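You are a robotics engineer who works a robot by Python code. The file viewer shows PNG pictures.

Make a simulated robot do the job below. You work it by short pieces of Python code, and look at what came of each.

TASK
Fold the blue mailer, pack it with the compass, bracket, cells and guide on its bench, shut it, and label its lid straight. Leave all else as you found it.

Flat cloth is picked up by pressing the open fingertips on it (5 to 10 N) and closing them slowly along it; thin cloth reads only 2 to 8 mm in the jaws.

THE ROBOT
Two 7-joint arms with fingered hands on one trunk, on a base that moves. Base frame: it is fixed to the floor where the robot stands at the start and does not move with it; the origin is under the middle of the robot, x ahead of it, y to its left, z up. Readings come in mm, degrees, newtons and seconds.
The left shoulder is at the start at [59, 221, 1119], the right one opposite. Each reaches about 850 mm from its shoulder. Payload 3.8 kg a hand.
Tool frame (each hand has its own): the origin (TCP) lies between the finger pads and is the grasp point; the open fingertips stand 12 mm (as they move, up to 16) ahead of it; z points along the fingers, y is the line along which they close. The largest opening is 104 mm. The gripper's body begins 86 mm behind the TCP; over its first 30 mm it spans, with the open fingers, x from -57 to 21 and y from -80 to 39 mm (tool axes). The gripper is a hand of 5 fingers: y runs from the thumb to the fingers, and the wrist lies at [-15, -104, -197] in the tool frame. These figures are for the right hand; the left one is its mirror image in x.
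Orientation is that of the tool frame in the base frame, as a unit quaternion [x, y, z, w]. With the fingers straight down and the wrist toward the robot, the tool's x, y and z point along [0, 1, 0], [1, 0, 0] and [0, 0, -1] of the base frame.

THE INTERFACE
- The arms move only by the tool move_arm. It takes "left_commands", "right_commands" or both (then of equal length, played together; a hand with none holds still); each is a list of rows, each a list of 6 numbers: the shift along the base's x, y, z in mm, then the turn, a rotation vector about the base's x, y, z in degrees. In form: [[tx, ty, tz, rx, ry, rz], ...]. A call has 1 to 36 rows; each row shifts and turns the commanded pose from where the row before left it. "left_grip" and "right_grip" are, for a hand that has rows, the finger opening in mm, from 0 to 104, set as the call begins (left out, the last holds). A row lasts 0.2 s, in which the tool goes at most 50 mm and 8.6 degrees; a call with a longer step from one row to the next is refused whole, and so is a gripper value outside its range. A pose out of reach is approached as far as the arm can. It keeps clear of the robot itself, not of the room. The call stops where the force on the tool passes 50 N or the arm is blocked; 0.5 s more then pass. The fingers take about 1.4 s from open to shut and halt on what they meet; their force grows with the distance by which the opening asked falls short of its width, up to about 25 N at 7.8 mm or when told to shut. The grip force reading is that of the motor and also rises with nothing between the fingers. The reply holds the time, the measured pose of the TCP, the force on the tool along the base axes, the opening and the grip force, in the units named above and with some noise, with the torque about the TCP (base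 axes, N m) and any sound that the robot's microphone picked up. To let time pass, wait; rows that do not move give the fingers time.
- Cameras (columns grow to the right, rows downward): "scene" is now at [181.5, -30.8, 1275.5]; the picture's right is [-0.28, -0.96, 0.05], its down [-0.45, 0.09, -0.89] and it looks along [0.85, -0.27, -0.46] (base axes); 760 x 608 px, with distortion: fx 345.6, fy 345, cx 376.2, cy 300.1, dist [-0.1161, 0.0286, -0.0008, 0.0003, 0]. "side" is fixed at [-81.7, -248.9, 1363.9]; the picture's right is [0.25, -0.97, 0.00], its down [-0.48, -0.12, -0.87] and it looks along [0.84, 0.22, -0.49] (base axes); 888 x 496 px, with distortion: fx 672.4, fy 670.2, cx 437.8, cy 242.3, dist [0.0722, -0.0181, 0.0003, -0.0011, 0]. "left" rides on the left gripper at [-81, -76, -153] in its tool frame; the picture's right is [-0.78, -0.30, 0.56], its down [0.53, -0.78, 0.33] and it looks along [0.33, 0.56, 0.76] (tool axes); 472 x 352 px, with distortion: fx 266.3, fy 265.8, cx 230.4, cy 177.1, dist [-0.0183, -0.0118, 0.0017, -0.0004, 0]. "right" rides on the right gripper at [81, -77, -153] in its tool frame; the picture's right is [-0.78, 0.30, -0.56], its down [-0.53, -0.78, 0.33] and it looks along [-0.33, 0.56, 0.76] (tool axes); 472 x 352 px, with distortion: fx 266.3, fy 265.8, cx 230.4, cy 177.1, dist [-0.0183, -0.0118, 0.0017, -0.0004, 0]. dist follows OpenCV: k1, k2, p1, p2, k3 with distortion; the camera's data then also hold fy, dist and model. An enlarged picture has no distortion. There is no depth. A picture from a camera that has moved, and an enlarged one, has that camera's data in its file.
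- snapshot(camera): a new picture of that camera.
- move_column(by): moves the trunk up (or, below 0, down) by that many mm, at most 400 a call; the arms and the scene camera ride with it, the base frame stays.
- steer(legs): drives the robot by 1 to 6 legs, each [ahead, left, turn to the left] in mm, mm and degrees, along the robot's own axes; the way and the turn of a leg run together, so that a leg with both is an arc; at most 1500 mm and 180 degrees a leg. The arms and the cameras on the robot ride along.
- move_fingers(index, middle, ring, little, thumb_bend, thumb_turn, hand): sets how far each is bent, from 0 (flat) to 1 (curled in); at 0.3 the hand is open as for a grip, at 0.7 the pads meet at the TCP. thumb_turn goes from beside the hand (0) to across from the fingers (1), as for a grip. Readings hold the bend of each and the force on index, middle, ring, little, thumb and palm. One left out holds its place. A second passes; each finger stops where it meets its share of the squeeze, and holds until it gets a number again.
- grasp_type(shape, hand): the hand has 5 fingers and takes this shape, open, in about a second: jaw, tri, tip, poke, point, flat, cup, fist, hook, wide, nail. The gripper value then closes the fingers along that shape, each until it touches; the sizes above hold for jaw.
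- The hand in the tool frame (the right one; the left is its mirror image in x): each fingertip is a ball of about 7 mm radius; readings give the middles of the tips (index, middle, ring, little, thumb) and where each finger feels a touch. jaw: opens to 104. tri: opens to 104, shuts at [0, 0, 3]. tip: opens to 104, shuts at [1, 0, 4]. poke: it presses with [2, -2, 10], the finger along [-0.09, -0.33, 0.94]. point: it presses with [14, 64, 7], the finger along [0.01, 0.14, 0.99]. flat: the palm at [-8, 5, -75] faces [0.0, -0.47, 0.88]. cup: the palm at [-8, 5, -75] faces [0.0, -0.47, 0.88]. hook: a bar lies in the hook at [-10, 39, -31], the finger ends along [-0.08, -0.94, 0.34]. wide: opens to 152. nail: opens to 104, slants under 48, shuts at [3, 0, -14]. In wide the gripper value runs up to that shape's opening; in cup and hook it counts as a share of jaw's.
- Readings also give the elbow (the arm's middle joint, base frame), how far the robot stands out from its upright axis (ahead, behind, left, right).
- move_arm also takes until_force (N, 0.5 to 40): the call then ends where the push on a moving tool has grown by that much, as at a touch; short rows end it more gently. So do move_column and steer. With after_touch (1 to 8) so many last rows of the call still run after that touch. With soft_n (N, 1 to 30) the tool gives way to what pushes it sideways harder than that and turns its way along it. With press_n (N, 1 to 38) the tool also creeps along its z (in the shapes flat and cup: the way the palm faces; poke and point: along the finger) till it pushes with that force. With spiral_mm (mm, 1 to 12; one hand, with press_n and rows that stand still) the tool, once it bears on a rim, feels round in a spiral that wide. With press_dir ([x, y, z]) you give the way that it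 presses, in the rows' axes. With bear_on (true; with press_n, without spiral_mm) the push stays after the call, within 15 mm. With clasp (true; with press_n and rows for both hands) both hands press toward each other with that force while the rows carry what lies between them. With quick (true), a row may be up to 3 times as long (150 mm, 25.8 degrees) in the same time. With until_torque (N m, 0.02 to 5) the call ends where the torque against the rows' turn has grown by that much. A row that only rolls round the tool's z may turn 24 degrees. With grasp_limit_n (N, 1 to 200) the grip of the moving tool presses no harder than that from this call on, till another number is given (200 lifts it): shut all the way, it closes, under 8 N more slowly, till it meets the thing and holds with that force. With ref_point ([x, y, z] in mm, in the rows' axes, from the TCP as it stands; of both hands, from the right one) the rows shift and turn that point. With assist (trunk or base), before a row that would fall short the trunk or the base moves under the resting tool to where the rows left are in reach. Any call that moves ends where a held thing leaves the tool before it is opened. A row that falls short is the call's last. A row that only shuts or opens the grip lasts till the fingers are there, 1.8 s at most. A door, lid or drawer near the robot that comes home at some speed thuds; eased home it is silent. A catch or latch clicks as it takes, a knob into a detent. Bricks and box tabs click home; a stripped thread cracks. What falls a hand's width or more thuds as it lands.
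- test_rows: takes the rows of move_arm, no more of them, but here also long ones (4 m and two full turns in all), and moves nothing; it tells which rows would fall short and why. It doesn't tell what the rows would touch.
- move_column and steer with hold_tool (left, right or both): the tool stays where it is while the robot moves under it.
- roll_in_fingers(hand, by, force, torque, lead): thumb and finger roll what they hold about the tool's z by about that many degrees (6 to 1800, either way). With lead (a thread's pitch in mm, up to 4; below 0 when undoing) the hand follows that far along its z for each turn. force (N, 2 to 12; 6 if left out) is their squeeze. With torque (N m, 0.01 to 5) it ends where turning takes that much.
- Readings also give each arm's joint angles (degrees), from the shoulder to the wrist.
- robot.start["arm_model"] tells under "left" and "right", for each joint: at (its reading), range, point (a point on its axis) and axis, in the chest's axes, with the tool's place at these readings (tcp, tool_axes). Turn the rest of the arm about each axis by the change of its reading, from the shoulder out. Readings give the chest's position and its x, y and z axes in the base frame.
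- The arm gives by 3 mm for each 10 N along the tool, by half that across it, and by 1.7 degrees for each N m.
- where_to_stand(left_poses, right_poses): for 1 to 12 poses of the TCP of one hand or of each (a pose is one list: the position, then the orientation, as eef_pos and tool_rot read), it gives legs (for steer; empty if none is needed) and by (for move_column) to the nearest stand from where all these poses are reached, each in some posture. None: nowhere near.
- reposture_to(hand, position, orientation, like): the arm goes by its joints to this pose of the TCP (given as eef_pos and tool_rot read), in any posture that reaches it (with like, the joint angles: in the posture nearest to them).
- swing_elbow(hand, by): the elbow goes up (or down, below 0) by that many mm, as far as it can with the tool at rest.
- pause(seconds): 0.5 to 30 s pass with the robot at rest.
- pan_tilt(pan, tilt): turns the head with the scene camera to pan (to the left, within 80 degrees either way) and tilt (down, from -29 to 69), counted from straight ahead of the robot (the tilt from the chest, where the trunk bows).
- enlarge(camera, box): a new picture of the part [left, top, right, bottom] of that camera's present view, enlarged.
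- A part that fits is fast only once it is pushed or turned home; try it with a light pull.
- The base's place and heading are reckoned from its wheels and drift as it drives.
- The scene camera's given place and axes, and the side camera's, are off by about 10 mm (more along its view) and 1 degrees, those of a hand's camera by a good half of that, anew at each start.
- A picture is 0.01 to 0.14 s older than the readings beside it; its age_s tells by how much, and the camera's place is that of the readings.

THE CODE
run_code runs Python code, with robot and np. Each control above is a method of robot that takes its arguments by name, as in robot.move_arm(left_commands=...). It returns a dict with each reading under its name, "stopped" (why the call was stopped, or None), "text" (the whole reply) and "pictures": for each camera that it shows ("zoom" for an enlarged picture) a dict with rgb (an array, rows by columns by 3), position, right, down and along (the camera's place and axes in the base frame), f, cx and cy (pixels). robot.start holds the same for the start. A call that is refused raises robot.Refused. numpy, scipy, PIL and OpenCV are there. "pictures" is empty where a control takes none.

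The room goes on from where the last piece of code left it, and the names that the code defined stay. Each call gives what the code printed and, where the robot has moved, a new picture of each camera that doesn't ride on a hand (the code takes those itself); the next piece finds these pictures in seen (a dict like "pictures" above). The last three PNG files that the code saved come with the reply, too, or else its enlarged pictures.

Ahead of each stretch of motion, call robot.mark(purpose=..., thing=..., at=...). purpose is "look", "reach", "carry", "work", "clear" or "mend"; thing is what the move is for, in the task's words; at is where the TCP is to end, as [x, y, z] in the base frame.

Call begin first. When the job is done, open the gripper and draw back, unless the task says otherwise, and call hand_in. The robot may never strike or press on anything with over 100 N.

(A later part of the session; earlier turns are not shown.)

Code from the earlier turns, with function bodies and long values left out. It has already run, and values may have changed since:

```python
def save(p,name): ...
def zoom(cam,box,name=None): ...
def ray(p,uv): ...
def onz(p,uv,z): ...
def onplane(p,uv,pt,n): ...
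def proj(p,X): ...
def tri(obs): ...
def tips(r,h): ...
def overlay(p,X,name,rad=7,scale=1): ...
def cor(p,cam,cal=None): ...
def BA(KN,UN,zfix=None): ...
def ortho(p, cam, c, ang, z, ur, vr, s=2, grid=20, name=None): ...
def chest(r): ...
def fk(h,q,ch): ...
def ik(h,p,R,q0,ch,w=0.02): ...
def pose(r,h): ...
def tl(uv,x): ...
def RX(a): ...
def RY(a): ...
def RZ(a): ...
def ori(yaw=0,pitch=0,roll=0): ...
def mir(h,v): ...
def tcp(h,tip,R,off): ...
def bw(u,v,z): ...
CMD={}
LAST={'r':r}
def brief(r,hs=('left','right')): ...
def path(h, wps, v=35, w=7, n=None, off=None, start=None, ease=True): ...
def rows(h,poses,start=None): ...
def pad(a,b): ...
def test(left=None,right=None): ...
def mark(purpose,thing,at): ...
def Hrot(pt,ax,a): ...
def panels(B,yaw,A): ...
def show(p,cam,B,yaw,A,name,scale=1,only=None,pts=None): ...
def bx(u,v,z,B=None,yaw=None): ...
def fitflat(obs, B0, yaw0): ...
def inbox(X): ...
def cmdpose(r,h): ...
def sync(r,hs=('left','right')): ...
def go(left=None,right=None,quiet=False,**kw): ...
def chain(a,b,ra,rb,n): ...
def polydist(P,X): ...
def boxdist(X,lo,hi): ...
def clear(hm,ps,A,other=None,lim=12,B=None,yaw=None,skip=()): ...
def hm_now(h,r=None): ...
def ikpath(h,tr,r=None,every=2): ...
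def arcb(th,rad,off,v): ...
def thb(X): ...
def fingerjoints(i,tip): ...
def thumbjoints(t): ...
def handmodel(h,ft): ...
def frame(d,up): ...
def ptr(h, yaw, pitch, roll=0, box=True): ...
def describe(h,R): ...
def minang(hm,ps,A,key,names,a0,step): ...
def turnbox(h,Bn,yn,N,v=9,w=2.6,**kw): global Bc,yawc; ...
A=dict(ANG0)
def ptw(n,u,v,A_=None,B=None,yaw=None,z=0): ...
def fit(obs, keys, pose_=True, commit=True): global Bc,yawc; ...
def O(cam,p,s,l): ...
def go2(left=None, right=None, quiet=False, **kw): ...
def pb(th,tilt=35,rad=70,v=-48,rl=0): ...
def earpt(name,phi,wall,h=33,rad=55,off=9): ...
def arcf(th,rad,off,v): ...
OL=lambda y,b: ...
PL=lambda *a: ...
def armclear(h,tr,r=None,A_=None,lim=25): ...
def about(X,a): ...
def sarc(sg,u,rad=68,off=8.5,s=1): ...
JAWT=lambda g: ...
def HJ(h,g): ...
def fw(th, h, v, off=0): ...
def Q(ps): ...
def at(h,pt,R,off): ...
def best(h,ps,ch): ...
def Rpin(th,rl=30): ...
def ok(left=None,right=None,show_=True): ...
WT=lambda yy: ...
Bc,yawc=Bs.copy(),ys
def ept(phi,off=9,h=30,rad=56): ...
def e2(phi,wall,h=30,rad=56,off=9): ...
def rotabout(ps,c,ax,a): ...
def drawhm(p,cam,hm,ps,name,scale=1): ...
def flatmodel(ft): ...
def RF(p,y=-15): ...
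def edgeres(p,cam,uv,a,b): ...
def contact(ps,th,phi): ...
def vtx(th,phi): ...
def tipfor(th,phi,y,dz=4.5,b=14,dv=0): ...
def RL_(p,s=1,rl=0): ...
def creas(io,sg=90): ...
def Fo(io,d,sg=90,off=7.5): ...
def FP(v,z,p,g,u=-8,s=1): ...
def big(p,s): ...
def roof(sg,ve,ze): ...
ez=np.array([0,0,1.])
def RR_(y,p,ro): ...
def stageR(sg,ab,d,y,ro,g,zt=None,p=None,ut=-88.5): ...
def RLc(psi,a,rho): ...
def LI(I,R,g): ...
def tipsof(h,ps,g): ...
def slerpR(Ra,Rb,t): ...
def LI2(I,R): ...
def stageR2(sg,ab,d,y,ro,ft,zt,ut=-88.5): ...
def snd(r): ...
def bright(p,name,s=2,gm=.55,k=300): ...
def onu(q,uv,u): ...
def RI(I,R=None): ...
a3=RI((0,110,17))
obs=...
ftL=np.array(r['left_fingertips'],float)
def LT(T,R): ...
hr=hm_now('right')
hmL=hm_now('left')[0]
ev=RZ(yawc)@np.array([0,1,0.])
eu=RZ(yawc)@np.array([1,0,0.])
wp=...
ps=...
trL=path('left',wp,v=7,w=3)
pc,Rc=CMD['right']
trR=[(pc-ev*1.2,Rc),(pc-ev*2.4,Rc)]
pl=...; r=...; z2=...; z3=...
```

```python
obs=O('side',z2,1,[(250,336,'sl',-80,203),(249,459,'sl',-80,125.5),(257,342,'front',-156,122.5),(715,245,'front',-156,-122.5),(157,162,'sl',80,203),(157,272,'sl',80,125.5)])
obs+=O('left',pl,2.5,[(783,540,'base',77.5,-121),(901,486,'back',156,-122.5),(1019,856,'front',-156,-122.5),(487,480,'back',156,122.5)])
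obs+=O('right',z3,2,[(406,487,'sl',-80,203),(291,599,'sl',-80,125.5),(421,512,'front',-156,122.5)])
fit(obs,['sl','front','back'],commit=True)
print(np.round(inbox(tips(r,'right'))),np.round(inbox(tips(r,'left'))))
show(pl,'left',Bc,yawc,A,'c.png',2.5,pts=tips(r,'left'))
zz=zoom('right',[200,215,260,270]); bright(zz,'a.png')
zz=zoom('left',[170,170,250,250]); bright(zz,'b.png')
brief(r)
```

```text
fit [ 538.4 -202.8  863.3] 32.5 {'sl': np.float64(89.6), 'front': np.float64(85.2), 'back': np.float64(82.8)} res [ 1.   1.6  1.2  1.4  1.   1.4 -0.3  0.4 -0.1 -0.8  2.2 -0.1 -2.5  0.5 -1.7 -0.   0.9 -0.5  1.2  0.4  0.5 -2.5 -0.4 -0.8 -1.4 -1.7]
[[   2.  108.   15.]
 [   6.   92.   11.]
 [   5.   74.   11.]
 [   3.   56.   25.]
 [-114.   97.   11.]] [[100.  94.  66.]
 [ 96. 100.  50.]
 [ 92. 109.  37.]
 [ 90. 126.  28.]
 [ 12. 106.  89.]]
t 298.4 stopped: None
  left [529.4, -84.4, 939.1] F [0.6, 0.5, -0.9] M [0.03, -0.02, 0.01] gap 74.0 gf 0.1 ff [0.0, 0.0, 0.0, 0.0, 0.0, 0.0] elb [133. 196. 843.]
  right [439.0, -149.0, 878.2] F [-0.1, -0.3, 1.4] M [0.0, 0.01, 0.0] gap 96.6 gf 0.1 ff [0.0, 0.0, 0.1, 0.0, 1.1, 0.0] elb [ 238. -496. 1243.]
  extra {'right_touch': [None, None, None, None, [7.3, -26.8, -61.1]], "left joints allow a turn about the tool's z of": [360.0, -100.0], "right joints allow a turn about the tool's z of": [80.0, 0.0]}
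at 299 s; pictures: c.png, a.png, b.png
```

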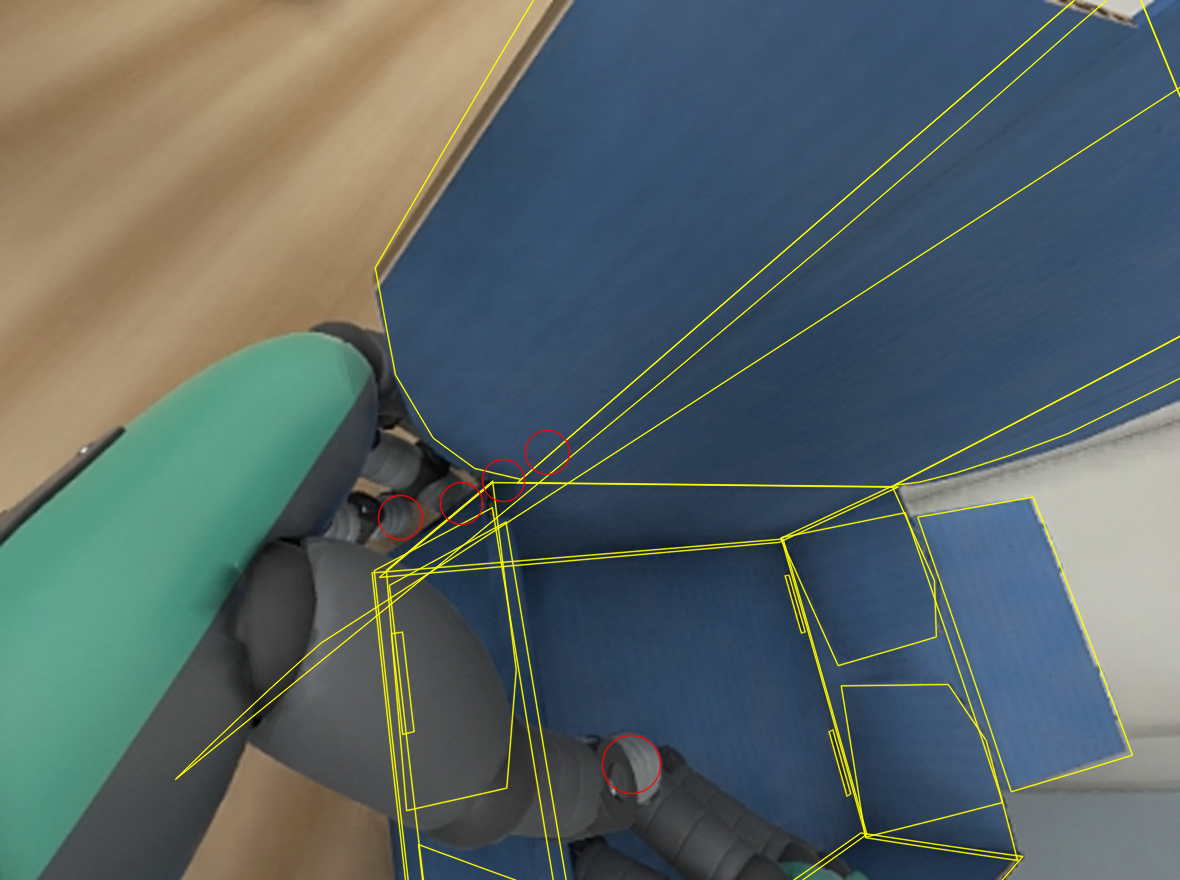

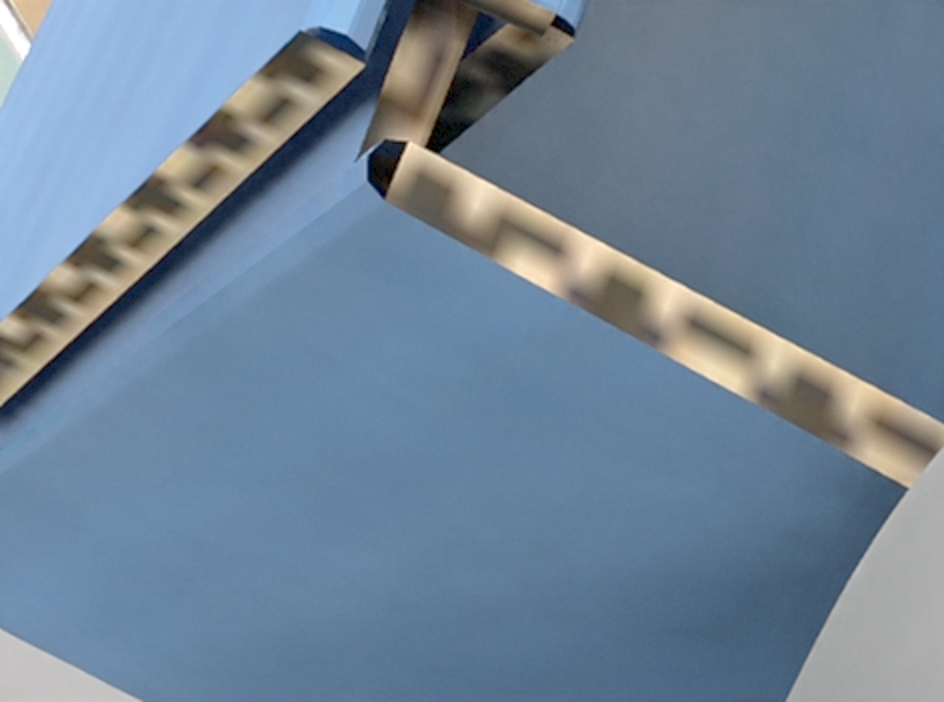

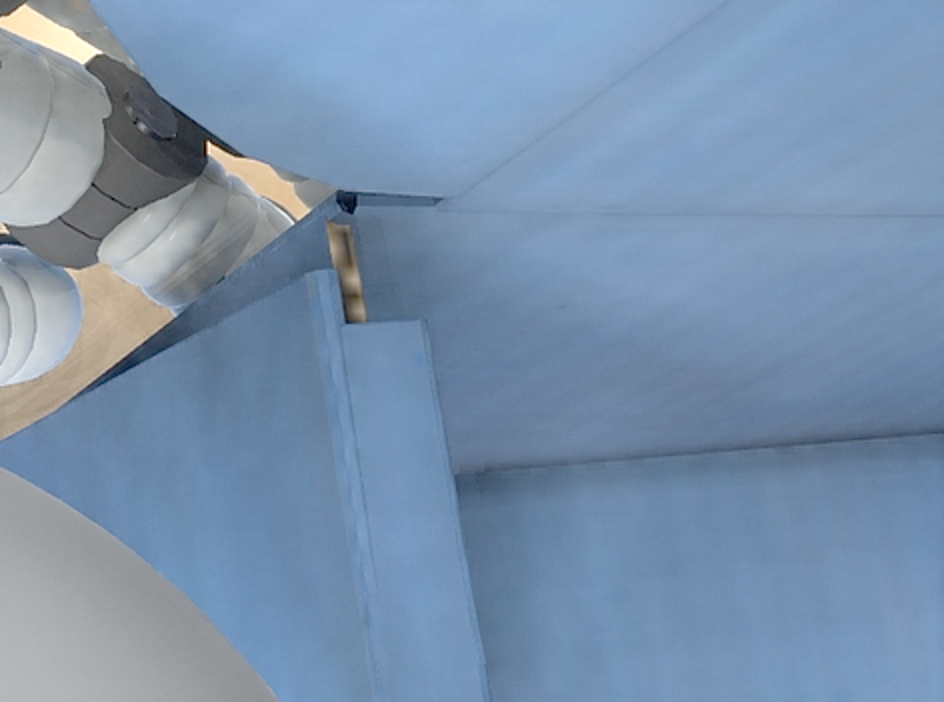

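```python
ev=RZ(yawc)@np.array([0,1,0.]); eu=RZ(yawc)@np.array([1,0,0.])
sync(r)
pc,Rc=CMD['left']; pr_,Rr=CMD['right']
trL=[(pc+(-eu*6+ev*9-ez*2)*k/3,Rc) for k in (1,2,3)]
trR=[(pr_+(ev*3+ez*1.5)*k/3,Rr) for k in (1,2,3)]
r=go2(left=trL,right=trR,right_grip=104,quiet=True)
print(np.round(inbox(tips(r,'right'))[0]),np.round(inbox(tips(r,'left'))).tolist(),r['left_finger forces'],r['right_finger forces']); snd(r)
r=go(left=[CMD['left']]*8,press_n=14,press_dir=[0,0,-1],bear_on=True)
print(np.round(inbox(tips(r,'right'))[0]),np.round(inbox(tips(r,'left'))).tolist()); snd(r)
z2=zoom('side',[380,200,720,440],'c.png')
zz=zoom('right',[150,150,300,290]); bright(zz,'a.png')
zz=zoom('left',[170,170,250,250]); bright(zz,'b.png')
```

```text
[  1. 109.  17.] [[94.0, 104.0, 65.0], [90.0, 110.0, 49.0], [87.0, 119.0, 36.0], [85.0, 136.0, 27.0], [7.0, 116.0, 88.0]] [0.0, 0.0, 0.6, 0.0, 0.1, 0.0] [0.0, 0.1, 0.0, 0.0, 0.9, 0.0]
SOUND: []
left off by [  0.3  -0.6 -16.4]
t 302.2 stopped: None
  left [519.9, -80.2, 923.4] F [1.7, -0.4, 16.5] M [-0.26, 0.68, 0.03] gap 77.5 gf 0.0 ff [0.0, 0.0, 0.2, 0.0, 16.2, 0.1] elb [113. 202. 838.]
  right [438.3, -146.8, 879.1] F [-0.5, -0.2, 0.4] M [-0.02, -0.03, -0.05] gap 92.3 gf 0.1 ff [0.0, 0.0, 0.0, 0.0, 0.5, 0.0] elb [ 240. -497. 1245.]
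  extra {'left_mean force': [1.18, 0.42, 8.97], 'left_still pressing with': 14, 'left_touch': [None, None, None, None, [0.3, -47.0, -4.8]], 'right_mean force': [-0.07, -0.53, 0.11], 'right_touch': [None, None, None, None, [4.3, -30.9, -60.9]], "left joints allow a turn about the tool's z of": [350.0, -100.0], 'heard': 'click, click'}
[  2. 110.  16.] [[94.0, 103.0, 50.0], [90.0, 109.0, 34.0], [86.0, 119.0, 20.0], [84.0, 134.0, 11.0], [6.0, 114.0, 79.0]]
SOUND: ['heard: click, click']
at 305 s; pictures: scene, side, c.png, a.png, b.png
```

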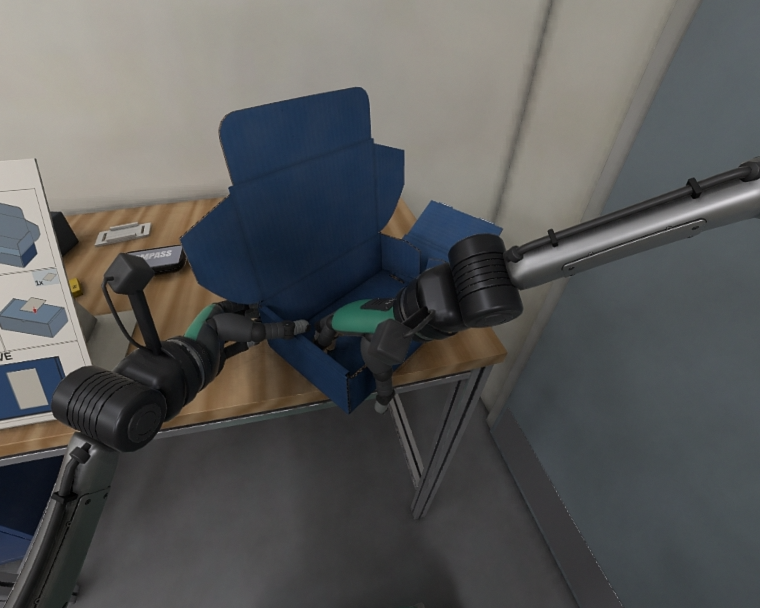

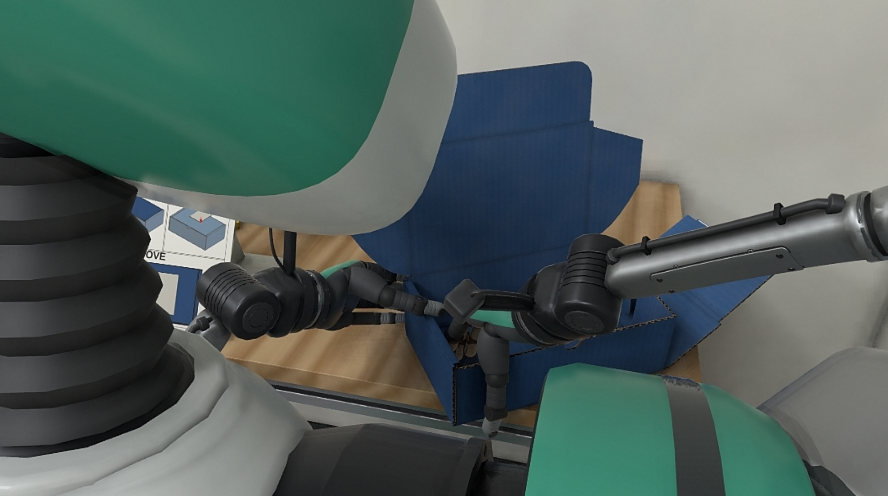

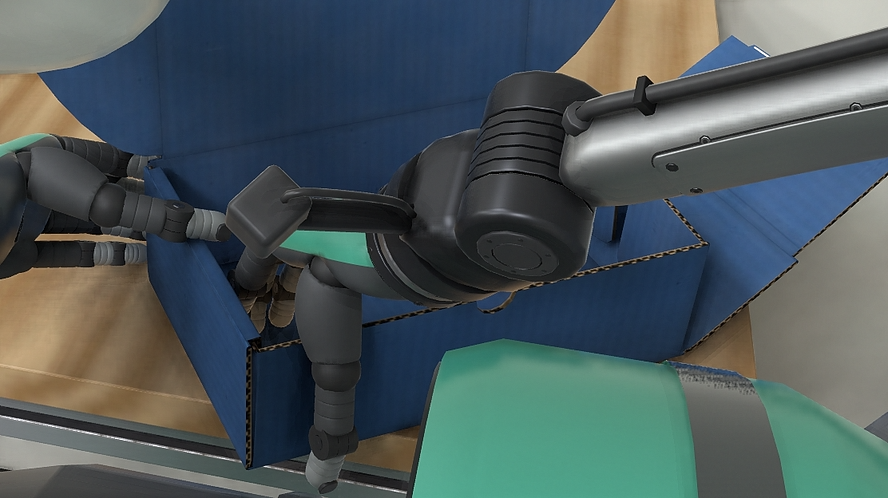

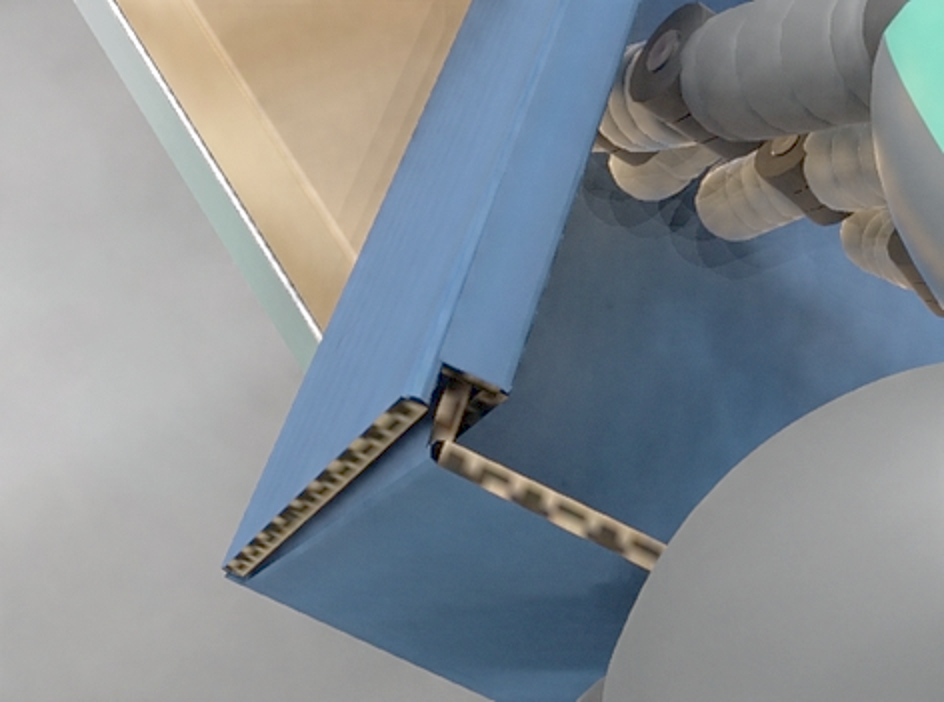

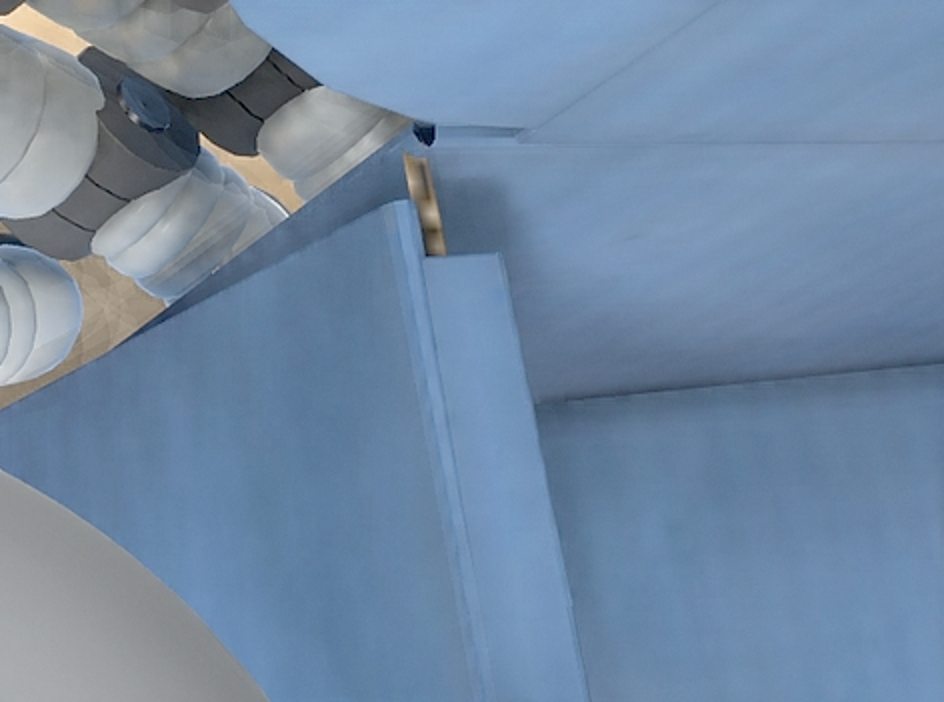

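```python
obs=O('side',z2,1,[(249,347,'sl',-80,203),(248,469,'sl',-80,125.5),(255,351,'front',-156,122.5),(708,243,'front',-156,-122.5),(146,166,'sl',80,203),(149,278,'sl',80,125.5)])
pl=robot.snapshot(camera='left')['pictures']['left']
fit(obs,['sl','front'],commit=True); A.update(sl=90,il=180,back=84,lid=-2)
show(pl,'left',Bc,yawc,A,'c.png',2.5,pts=tips(r,'left'))
r=LAST['r']; ch=chest(r)
B_now,y_now=Bc.copy(),yawc
def roll_poses(rel=90):
    out=[]
    for v,z,p,g in [(215,45,-70,50),(165,100,-70,50),(120,122,-58,50),(75,98,-28,62),(72,42,12,50),(111,19,0,6)]:
        R=ori(yawc+rel,p); out.append((bx(-8,-v,z)-R@[0,7+g/2,3.3],R))
    return out
for (cx,cy,yw) in [(580,-170,0),(580,-130,-5),(590,-130,-18),(560,-130,-10)]:
    Bc=np.array([cx,cy,863.3]); yawc=yw
    for rel in (90,78):
        print(cx,cy,yw,rel)
        q=np.array([0,40,0,100,-60,-60,0.])
        for ps in roll_poses(rel):
            q,ep,er=ik('right',ps[0],ps[1],q,ch); J=fk('right',q,ch)[2]; print('   ',np.round(q),round(ep,1),'elb',np.round(J[3]),'wr',round(np.linalg.norm(J[5]-J[1])))
Bc,yawc=B_now,y_now
```

```text
fit [ 535.2 -198.5  863.3] 34.1 {'sl': np.float64(89.7), 'front': np.float64(85.1)} res [-0.  -0.4  0.  -0.   0.4  0.3 -1.1  0.4 -0.   0.2  0.7  0.1]
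580 -170 0 90
    [-63. 141.   0.  62.  67.  99.  42.] 48.6 elb [ 282. -485. 1159.] wr 563
    [-63. 144.   4.  60.  70. 103.  46.] 29.1 elb [ 293. -470. 1163.] wr 566
    [-63. 144.  15.  57.  56.  97.  53.] 9.0 elb [ 296. -465. 1165.] wr 574
    [-53. 144.  25.  64.  25.  76.  65.] 0.0 elb [ 287. -461. 1207.] wr 557
    [-55. 144.  49.  74. -37.  64. 107.] 0.0 elb [ 291. -453. 1211.] wr 531
    [-63. 137.  54.  71. -30.  63.  96.] 0.0 elb [ 282. -482. 1173.] wr 539
580 -170 0 78
    [ 63.  31.  -9.  11. -52. 111.  74.] 5.9 elb [ 278. -448.  995.] wr 623
    [ 47.  32.  -4.  48. -46.  97.  90.] 0.0 elb [ 232. -452.  940.] wr 591
    [ 44.  36.  -7.  67. -52.  85. 101.] 0.0 elb [ 215. -467.  938.] wr 551
    [ 51.  42. -19.  80. -73.  82. 118.] 0.0 elb [ 228. -486.  971.] wr 513
    [  70.   36.  -41.   81. -102.   96.  135.] 0.0 elb [ 283. -456. 1016.] wr 511
    [ 61.  40. -33.  79. -95.  89. 125.] 0.0 elb [ 256. -473.  992.] wr 516
580 -130 -5 90
    [ 64.  32. -42.  15. -23. 112.  73.] 1.6 elb [ 280. -439.  988.] wr 622
    [ 54.  42. -39.  50. -18.  92.  81.] 0.0 elb [ 233. -482.  972.] wr 587
    [ 57.  48. -42.  66. -25.  79.  89.] 0.0 elb [ 227. -503.  992.] wr 553
    [ 70.  50. -54.  77. -51.  71. 109.] 0.0 elb [ 245. -509. 1036.] wr 521
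    [ 88.  40. -71.  79. -83.  83. 132.] 0.0 elb [ 296. -466. 1081.] wr 515
    [ 80.  46. -66.  80. -74.  75. 122.] 0.0 elb [ 269. -493. 1055.] wr 514
580 -130 -5 78
    [ 39.  40. -19.  51. -28.  90.  78.] 0.0 elb [ 194. -481.  935.] wr 586
    [ 35.  43. -17.  69. -27.  76.  84.] 0.0 elb [ 177. -491.  933.] wr 544
    [ 38.  49. -22.  83. -35.  64.  95.] 0.0 elb [ 177. -512.  956.] wr 505
    [ 55.  53. -37.  92. -64.  62. 123.] 0.0 elb [ 210. -522. 1004.] wr 476
    [ 78.  40. -57.  86. -95.  85. 147.] 0.0 elb [ 287. -468. 1047.] wr 496
    [ 68.  47. -51.  87. -88.  75. 137.] 0.0 elb [ 252. -496. 1023.] wr 490
590 -130 -18 90
    [ 26.  47. -17.  67. -21.  82.  76.] 0.0 elb [ 143. -507.  931.] wr 549
    [ 27.  48. -17.  80. -21.  70.  81.] 0.0 elb [ 145. -511.  936.] wr 515
    [ 34.  53. -23.  89. -30.  59.  93.] 0.0 elb [ 159. -527.  965.] wr 484
    [ 56.  55. -40.  95. -63.  58. 125.] 0.0 elb [ 204. -530. 1011.] wr 464
    [ 79.  41. -59.  88. -94.  84. 149.] 0.0 elb [ 285. -472. 1051.] wr 489
    [ 69.  50. -54.  92. -87.  72. 141.] 0.0 elb [ 244. -507. 1028.] wr 473
590 -130 -18 78
    [ 12.  50. -10.  82. -15.  66.  69.] 0.0 elb [  93. -520.  930.] wr 508
    [ 14.  51. -11.  93. -15.  54.  74.] 0.0 elb [ 100. -525.  937.] wr 471
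    [ 23.  61. -20. 102. -23.  40.  87.] 0.0 elb [ 120. -549.  979.] wr 436
    [ 51.  62. -40. 107. -72.  44. 140.] 0.0 elb [ 175. -550. 1022.] wr 419
    [ 78.  43. -59.  93. -98.  82. 164.] 0.0 elb [ 277. -481. 1049.] wr 470
    [ 67.  53. -55.  99. -94.  66. 157.] 0.0 elb [ 232. -518. 1030.] wr 450
560 -130 -10 90
    [-63. 139.   0.  74.  69. 101.  32.] 20.6 elb [ 278. -490. 1158.] wr 533
    [-63. 144.   4.  73.  73. 104.  36.] 2.0 elb [ 293. -469. 1163.] wr 535
    [-50. 144.   5.  83.  65.  88.  39.] 0.0 elb [ 278. -469. 1215.] wr 506
    [-37. 144.  12.  91.  38.  56.  58.] 0.0 elb [ 252. -466. 1264.] wr 477
    [-46. 144.  43.  90. -38.  51. 125.] 0.0 elb [ 275. -455. 1242.] wr 481
    [-53. 133.  46.  92. -34.  46. 113.] 0.0 elb [ 257. -500. 1200.] wr 475
560 -130 -10 78
    [ 21.  49. -14.  71. -18.  77.  74.] 0.0 elb [ 126. -514.  932.] wr 539
    [ 21.  51. -14.  85. -18.  65.  78.] 0.0 elb [ 122. -521.  938.] wr 497
    [ 27.  58. -20.  96. -26.  52.  90.] 0.0 elb [ 132. -542.  973.] wr 458
    [ 50.  61. -37. 104. -64.  52. 130.] 0.0 elb [ 176. -548. 1017.] wr 431
    [ 76.  45. -57.  95. -96.  84. 156.] 0.0 elb [ 270. -488. 1044.] wr 462
    [ 65.  53. -52.  98. -89.  70. 147.] 0.0 elb [ 228. -520. 1026.] wr 451
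at 307 s; pictures: c.png
```

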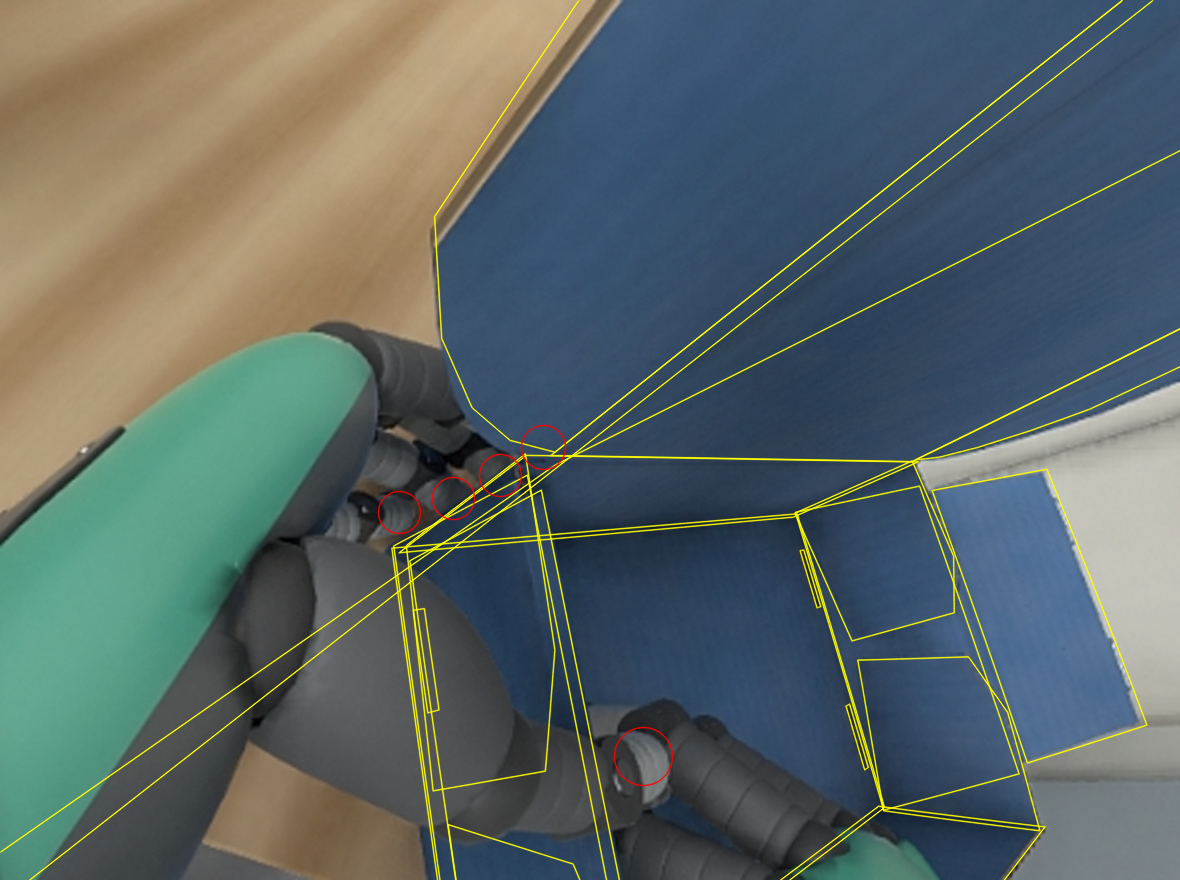

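```python
r=LAST['r']; ch=chest(r)
Bt,yt=np.array([565,-130,863.3]),-12
def fpinch(B,y,v,z=52,p=-12,u=-83.5): return (bx(u,v,z,B,y),ori(y,p))
for p in (0,-15,-28):
  for v in (60,):
    q=np.array(r['left_joint angles'])
    print('p',p,'v',v)
    for t in (0,.5,1):
        ps=fpinch(Bc+(Bt-Bc)*t,yawc+(yt-yawc)*t,v,p=p)
        q,ep,er=ik('left',ps[0],ps[1],q,ch); J=fk('left',q,ch)[2]; print('   L',np.round(q),round(ep,1),'elb',np.round(J[3]),'wr',np.round(J[5]),round(np.linalg.norm(J[5]-J[1])))
    q=np.array(r['right_joint angles'])
    for t in (0,.5,1):
        ps=fpinch(Bc+(Bt-Bc)*t,yawc+(yt-yawc)*t,v,p=p)
        q,ep,er=ik('right',ps[0],ps[1],q,ch); J=fk('right',q,ch)[2]; print('   R',np.round(q),round(ep,1),'elb',np.round(J[3]),'wr',np.round(J[5]),round(np.linalg.norm(J[5]-J[1])))
print(r['left_joint angles'],r['right_joint angles'])
```

```text
p 0 v 60
   L [  32.  -20.  -52.  104.  -38. -112.   64.] 19.0 elb [174.  21. 880.] wr [ 310. -202. 1082.] 429
   L [  31.  -20.  -38.  112.  -33. -112.   33.] 0.1 elb [175.  25. 879.] wr [ 351. -127. 1112.] 399
   L [  33.  -11.  -23.  117.   -9. -106.    8.] 0.0 elb [193.  74. 870.] wr [ 397.  -18. 1113.] 376
   R [-26. 132.  30. 134.  73. -30.  55.] 0.0 elb [ 198. -507. 1274.] wr [ 354. -267. 1113.] 299
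   R [-49. 144.  58. 127.  63. -59.  89.] 0.0 elb [ 280. -451. 1238.] wr [ 357. -156. 1113.] 332
   R [-63. 144.  72. 120.  59. -67. 104.] 37.6 elb [ 302. -449. 1187.] wr [ 379. -137. 1114.] 361
p -15 v 60
   L [  32.  -20.  -59.  100.  -51. -112.   65.] 13.4 elb [171.  19. 880.] wr [ 280. -236. 1059.] 443
   L [  32.   -8.  -50.  117.  -34. -107.   44.] 0.0 elb [183.  81. 863.] wr [ 305. -136. 1079.] 375
   L [ 29.   6. -32. 127.  -3. -91.  22.] 0.0 elb [177. 159. 854.] wr [ 350.   -8. 1079.] 332
   R [-37. 112.  36. 141.  42. -33.  64.] 2.0 elb [ 166. -564. 1188.] wr [ 319. -294. 1080.] 265
   R [-51. 142.  55. 136.  37. -66. 106.] 0.0 elb [ 281. -459. 1224.] wr [ 310. -165. 1079.] 290
   R [-63. 144.  69. 127.  42. -71. 112.] 41.0 elb [ 302. -449. 1185.] wr [ 346. -136. 1092.] 333
p -28 v 60
   L [  33.  -20.  -65.   95.  -60. -112.   66.] 9.1 elb [171.  17. 881.] wr [ 260. -263. 1029.] 462
   L [  30.   -1.  -58.  119.  -44. -100.   51.] 0.0 elb [175. 111. 854.] wr [ 272. -142. 1040.] 366
   L [ 28.  21. -40. 132.  -8. -77.  37.] 0.0 elb [164. 229. 862.] wr [ 318.   -1. 1040.] 308
   R [-58. 100.  49. 141.  17. -24.  70.] 11.4 elb [ 131. -584. 1129.] wr [ 309. -322. 1039.] 265
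   R [-63. 139.  57. 140.  14. -77. 110.] 0.0 elb [ 289. -472. 1176.] wr [ 278. -172. 1040.] 268
   R [-63. 144.  64. 131.  28. -75. 117.] 46.5 elb [ 302. -450. 1183.] wr [ 322. -141. 1069.] 313
[15.7, 14.0, -22.7, 126.2, 16.9, -60.5, 96.5] [-39.4, 134.3, 35.3, 127.8, 68.6, -19.3, 60.9]
at 307 s; pictures: none, as the robot has not moved
```

```python
r=LAST['r']; sync(r,('right',)); ch=chest(r)
ev=RZ(yawc)@np.array([0,1,0.]); eu=RZ(yawc)@np.array([1,0,0.])
pc,Rc=CMD['right']
Rw=ori(yt+84,-62); WAIT=(np.array([492,-455,965.]),Rw)
w1=(pc+ez*45-ev*12,Rc); w2=(pc+ez*105-ev*70-eu*5,ori(48,-14,6)); w3=(np.array([490,-340,1005.]),ori(60,-40))
tr=path('right',[w1,w2,w3,WAIT],v=34,w=7)
hmR=hm_now('right')[0]; hl=hm_now('left')
for i,ps in enumerate(tr): print(i,np.round(ps[0]),clear(hmR,ps,A,other=hl,lim=15))
test(right=tr); ikpath('right',tr,every=2)
q=np.array([20,49,-14,71,-18,77,74.]); print(ik('right',WAIT[0],WAIT[1],q,ch))
print(clear(HJ('right',50),WAIT,A,lim=40,B=Bt,yaw=yt))
```

```text
0 [ 440. -149.  893.] front:thumb5 sl:indexD14 il:indexD8 other:indexP-6
1 [ 444. -155.  920.] front:thumbD13 other:indexM-7
2 [ 453. -169.  948.] front:thumbD11 other:indexD4
3 [ 463. -184.  968.] 
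4 [ 472. -203.  982.] 
5 [ 478. -230.  991.] 
6 [ 483. -260.  997.] 
7 [ 487. -292. 1002.] 
8 [ 489. -324. 1005.] 
9 [ 490. -356. 1004.] 
10 [ 491. -388.  997.] 
11 [ 492. -418.  985.] 
12 [ 492. -442.  972.] wallR:wrist15
13 [ 492. -455.  965.] wallR:wrist1
14 rows: every row is in reach
right fingertips at the last pose, as now bent (base frame): [[495.0, -425.0, 1015.0], [511.0, -429.0, 1016.0], [527.0, -438.0, 1018.0], [535.0, -459.0, 1024.0], [484.0, -479.0, 915.0]]
   0 [-36. 135.  34. 127.  75. -19.  56.] 0.0 elb [ 232. -495. 1254.]
   2 [-33. 126.  40. 126.  98. -26.  29.] 0.0 elb [ 200. -526. 1242.]
   4 [-36. 113.  46. 124. 110. -30.  -1.] 0.0 elb [ 167. -561. 1199.]
   6 [-41.  97.  51. 121. 127. -32. -36.] 0.0 elb [ 115. -587. 1144.]
   8 [-42.  88.  49. 112. 156. -40. -74.] 0.0 elb [  80. -592. 1113.]
   10 [  5.  76.   5.  95. 161. -61. -87.] 0.0 elb [  82. -584. 1050.]
   12 [ 23.  64.  -7.  72. 160. -83. -91.] 0.0 elb [ 117. -560.  998.]
   13 [ 28.  61.  -9.  66. 159. -89. -92.] 0.0 elb [ 132. -552.  990.]
(array([ 28.6,  62.5, -12.3,  65.5, -18. ,  88.6,  86.5]), np.float64(0.002725540956774858), np.float64(0.0016233902784221351))
wallR:wrist1
at 309 s; pictures: scene, side
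```

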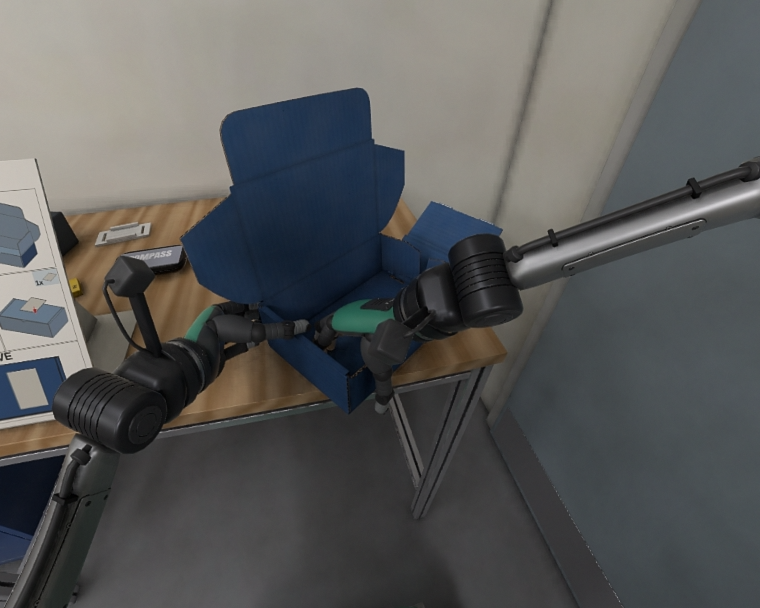

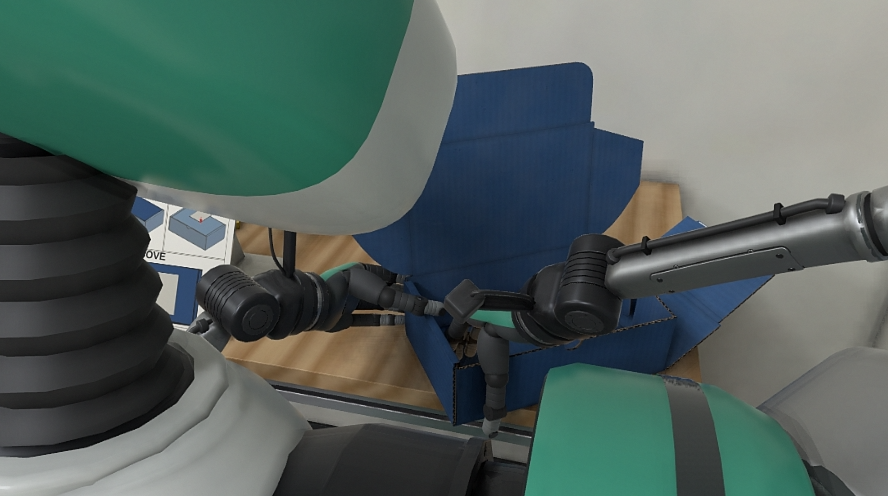

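```python
Rw=ori(yt+82,-58); WAIT=(np.array([480,-398,1035.]),Rw)
w0=(pc+ez*12-ev*14,Rc)
w1=(pc+ez*55-ev*34-eu*3,Rc); w2=(pc+ez*112-ev*85-eu*5,ori(50,-16,6)); w3=(np.array([482,-325,1025.]),ori(61,-39))
tr=path('right',[w0,w1,w2,w3,WAIT],v=32,w=7)
for i,ps in enumerate(tr): print(i,np.round(ps[0]),clear(hmR,ps,A,other=hl,lim=15))
if ok(right=tr):
    mark('clear','mailer',WAIT[0])
    r=go2(right=tr); snd(r); print(r['right_joint angles'])
z1=zoom('scene',[150,70,560,430],'a.png')
```

```text
0 [ 444. -156.  887.] base:middleD13 front:thumb1 other:indexP3
1 [ 450. -167.  910.] front:thumb14 other:indexM8
2 [ 456. -178.  937.] front:thumbD14
3 [ 467. -192.  960.] 
4 [ 476. -202.  975.] 
5 [ 481. -214.  987.] 
6 [ 482. -236. 1000.] 
7 [ 482. -264. 1010.] 
8 [ 482. -293. 1018.] 
9 [ 482. -322. 1024.] 
10 [ 482. -347. 1029.] 
11 [ 481. -371. 1033.] 
12 [ 480. -389. 1035.] 
13 [ 480. -398. 1035.] 
14 rows: every row is in reach
t 316.0 stopped: None
  left [519.1, -81.1, 927.9] F [1.8, -0.9, 14.1] M [-0.16, 0.57, 0.08] gap 77.7 gf 0.1 ff [0.0, 0.0, 0.4, 0.0, 13.5, 0.0] elb [120. 200. 837.]
  right [478.4, -398.0, 1034.4] F [1.0, 0.4, 0.2] M [0.0, 0.02, 0.0] gap 96.5 gf 0.0 ff [0.0, 0.1, 0.0, 0.0, 0.0, 0.0] elb [  91. -575. 1028.]
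  extra {'left_still pressing with': 14, 'left_touch': [None, None, [29.2, 39.9, 1.3], None, [3.9, -46.0, -4.5]], "right joints allow a turn about the tool's z of": [240.0, -110.0]}
SOUND: []
[10.7, 70.8, 5.3, 90.3, 163.7, -70.9, -85.6]
at 317 s; pictures: scene, side, a.png
```

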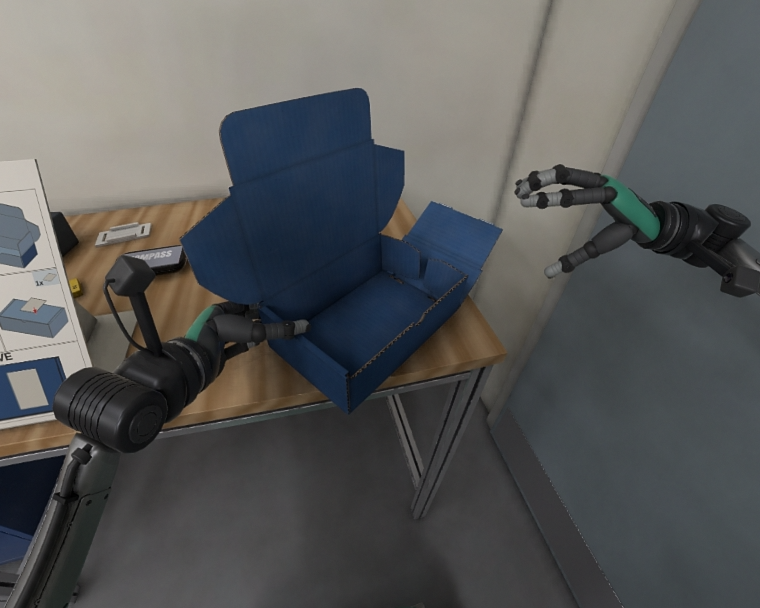

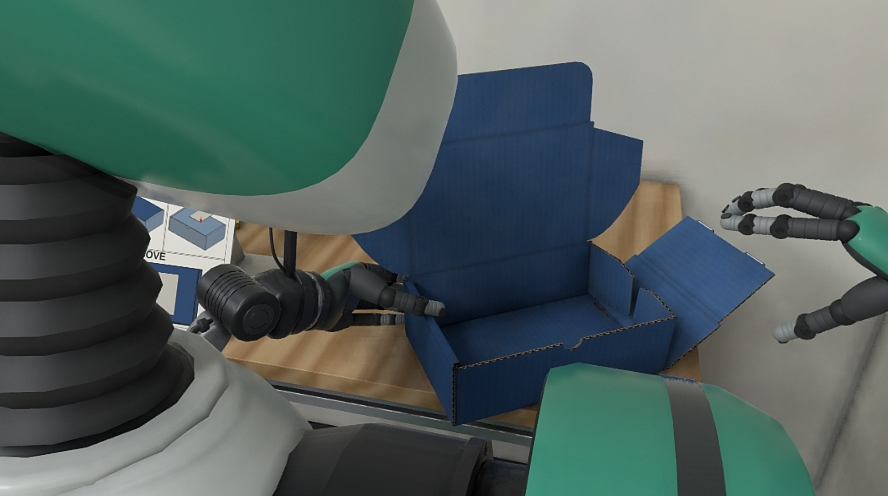

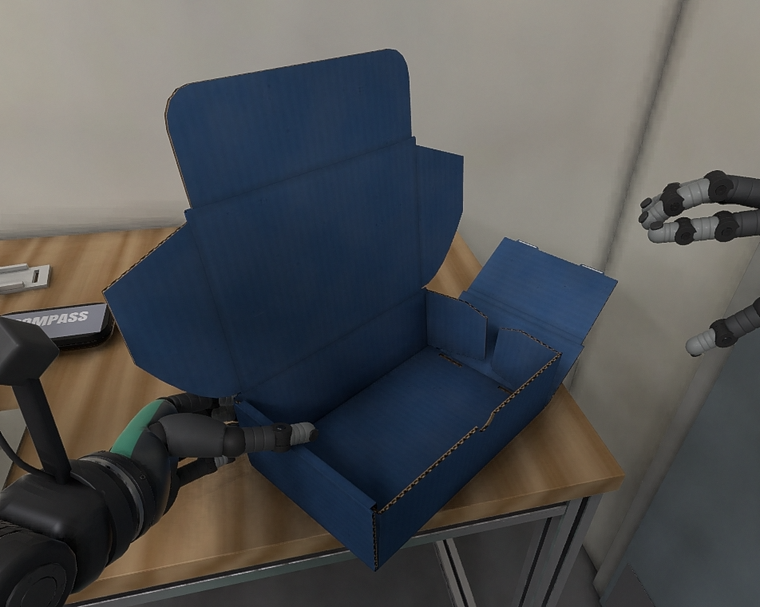

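```python
r=LAST['r']; sync(r)
pc,Rc=pose(r,'left'); print(np.round(inbox(pc)),np.round(inbox(tips(r,'left'))).tolist())
gP=56
def LP(B,y,u=-20,v=122,z=46,p=-8): return (bx(u,v,z,B,y),ori(y-90,p))
PIN=LP(Bc,yawc)
w0=(pc+ez*14+ev*10+eu*3,Rc)
w1=(pc+ez*26+ev*52-eu*2,slerpR(Rc,PIN[1],.12))
w2=(bx(5,165,104),slerpR(Rc,PIN[1],.55))
w3=(bx(-17,128,100),slerpR(Rc,PIN[1],.88))
w4=(bx(-20,122,75),PIN[1])
trL=path('left',[w0,w1,w2,w3,w4,PIN],v=20,w=7)
for i,ps in enumerate(trL): print(i,tipsof('left',ps,gP)[[0,3,4]].tolist(),clear(HJ('left',gP),ps,A,lim=10))
pole=np.array([630.6,-199.5,0])
def arcposes(ps,pole,ang,n,lift=0):
    wt=np.ones(n); wt[0]=wt[-1]=.45; wt[1]=wt[-2]=.85; t=np.cumsum(wt)/wt.sum()
    out=[]
    for k in t:
        p,R=rotabout(ps,pole,[0,0,1],ang*k); out.append((p+ez*lift*min(1,4*k,4*(1-k)),R))
    return out
car=arcposes(PIN,pole,yt-yawc,13,2)
print(np.round(car[-1][0]),np.round(LP(Bt,yt)[0]))
ok(left=trL+car); ikpath('left',trL+car,every=4); armclear('left',trL+car,lim=60)
print(clear(HJ('left',8),car[-1],A,B=Bt,yaw=yt,lim=60))
```

```text
[ 53. 106.  65.] [[95.0, 94.0, 55.0], [92.0, 101.0, 38.0], [88.0, 111.0, 24.0], [87.0, 127.0, 16.0], [9.0, 109.0, 79.0]]
0 [[87.0, 96.0, 62.0], [79.0, 132.0, 25.0], [19.0, 108.0, 80.0]] back:ringD-8 lid:indexM1 ebl:ringD-5 wl:indexM3 sl:littleD-2 il:thumbD-2
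1 [[89.0, 108.0, 73.0], [82.0, 144.0, 36.0], [21.0, 120.0, 91.0]] back:middleD-8 lid:indexD-6 ebl:ringD-8 wl:indexD-4 sl:ringD-5 il:ringD-0
2 [[88.0, 125.0, 80.0], [85.0, 162.0, 43.0], [20.0, 141.0, 94.0]] back:indexD-3 lid:indexD2 ebl:indexD-1 wl:indexD-8 sl:middleD-1 il:indexD5
3 [[83.0, 139.0, 85.0], [86.0, 177.0, 50.0], [16.0, 160.0, 95.0]] wl:indexD-6 sl:indexD8
4 [[75.0, 142.0, 90.0], [83.0, 181.0, 57.0], [8.0, 168.0, 95.0]] wl:indexM-3
5 [[65.0, 143.0, 95.0], [80.0, 183.0, 64.0], [1.0, 174.0, 95.0]] wl:indexP0
6 [[55.0, 143.0, 99.0], [76.0, 183.0, 70.0], [-6.0, 180.0, 95.0]] wl:middleP2
7 [[46.0, 143.0, 102.0], [71.0, 181.0, 77.0], [-12.0, 184.0, 95.0]] wl:middleP3
8 [[37.0, 141.0, 105.0], [67.0, 178.0, 83.0], [-16.0, 187.0, 95.0]] wl:ringP9
9 [[29.0, 138.0, 107.0], [64.0, 173.0, 89.0], [-19.0, 189.0, 94.0]] 
10 [[22.0, 134.0, 107.0], [61.0, 166.0, 94.0], [-21.0, 189.0, 93.0]] 
11 [[17.0, 128.0, 108.0], [59.0, 158.0, 98.0], [-21.0, 187.0, 92.0]] 
12 [[9.0, 120.0, 107.0], [55.0, 146.0, 102.0], [-22.0, 182.0, 91.0]] 
13 [[1.0, 111.0, 106.0], [49.0, 134.0, 106.0], [-23.0, 176.0, 90.0]] 
14 [[-7.0, 102.0, 104.0], [42.0, 121.0, 109.0], [-25.0, 169.0, 89.0]] 
15 [[-14.0, 95.0, 102.0], [36.0, 109.0, 111.0], [-25.0, 164.0, 88.0]] 
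16 [[-19.0, 90.0, 99.0], [31.0, 100.0, 112.0], [-24.0, 160.0, 86.0]] 
17 [[-24.0, 88.0, 88.0], [26.0, 93.0, 106.0], [-22.0, 158.0, 77.0]] 
18 [[-26.0, 86.0, 69.0], [22.0, 89.0, 89.0], [-20.0, 157.0, 60.0]] 
19 [[-26.0, 86.0, 52.0], [22.0, 89.0, 72.0], [-20.0, 157.0, 43.0]] 
20 [[-26.0, 86.0, 43.0], [22.0, 89.0, 64.0], [-20.0, 157.0, 35.0]] 
[571.  -7. 909.] [571.  -7. 909.]
34 rows: every row is in reach
   0 [ 16.  14. -22. 127.  17. -62.  97.] 0.0 elb [118. 202. 840.]
   4 [ 17.  28. -16. 134.  35. -64.  82.] 0.0 elb [119. 272. 865.]
   8 [ 26.  36. -20. 135.  47. -66.  62.] 0.0 elb [152. 308. 898.]
   12 [ 41.  36. -30. 130.  54. -71.  41.] 0.0 elb [206. 303. 926.]
   16 [ 55.  30. -42. 123.  55. -78.  21.] 0.0 elb [260. 272. 954.]
   20 [ 54.  31. -49. 121.  52. -74.  11.] 0.0 elb [254. 272. 947.]
   24 [ 55.  34. -43. 112.  70. -72. -13.] 0.0 elb [252. 291. 959.]
   28 [ 60.  32. -41.  94.  86. -80. -41.] 0.0 elb [271. 279. 973.]
   32 [ 70.  23. -42.  68.  93. -92. -66.] 0.0 elb [ 309.  238. 1005.]
   33 [ 72.  22. -42.  64.  93. -94. -69.] 0.0 elb [ 314.  232. 1011.]
arm ['25:wl:forearm58', '26:wl:forearm55', '27:wl:forearm56', '28:board:forearm54', '29:board:forearm36', '30:board:forearm20', '31:board:forearm8', '32:board:forearm-4', '33:board:forearm-8']
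base:thumbD34 front:indexD48 back:littleM54 lid:littleM54 efl:thumbD-0 ebl:littleD9 wl:littleM54 sl:thumbD-1 il:littleM-0 table:thumbD36 board:wrist-11
at 319 s; pictures: scene, side
```

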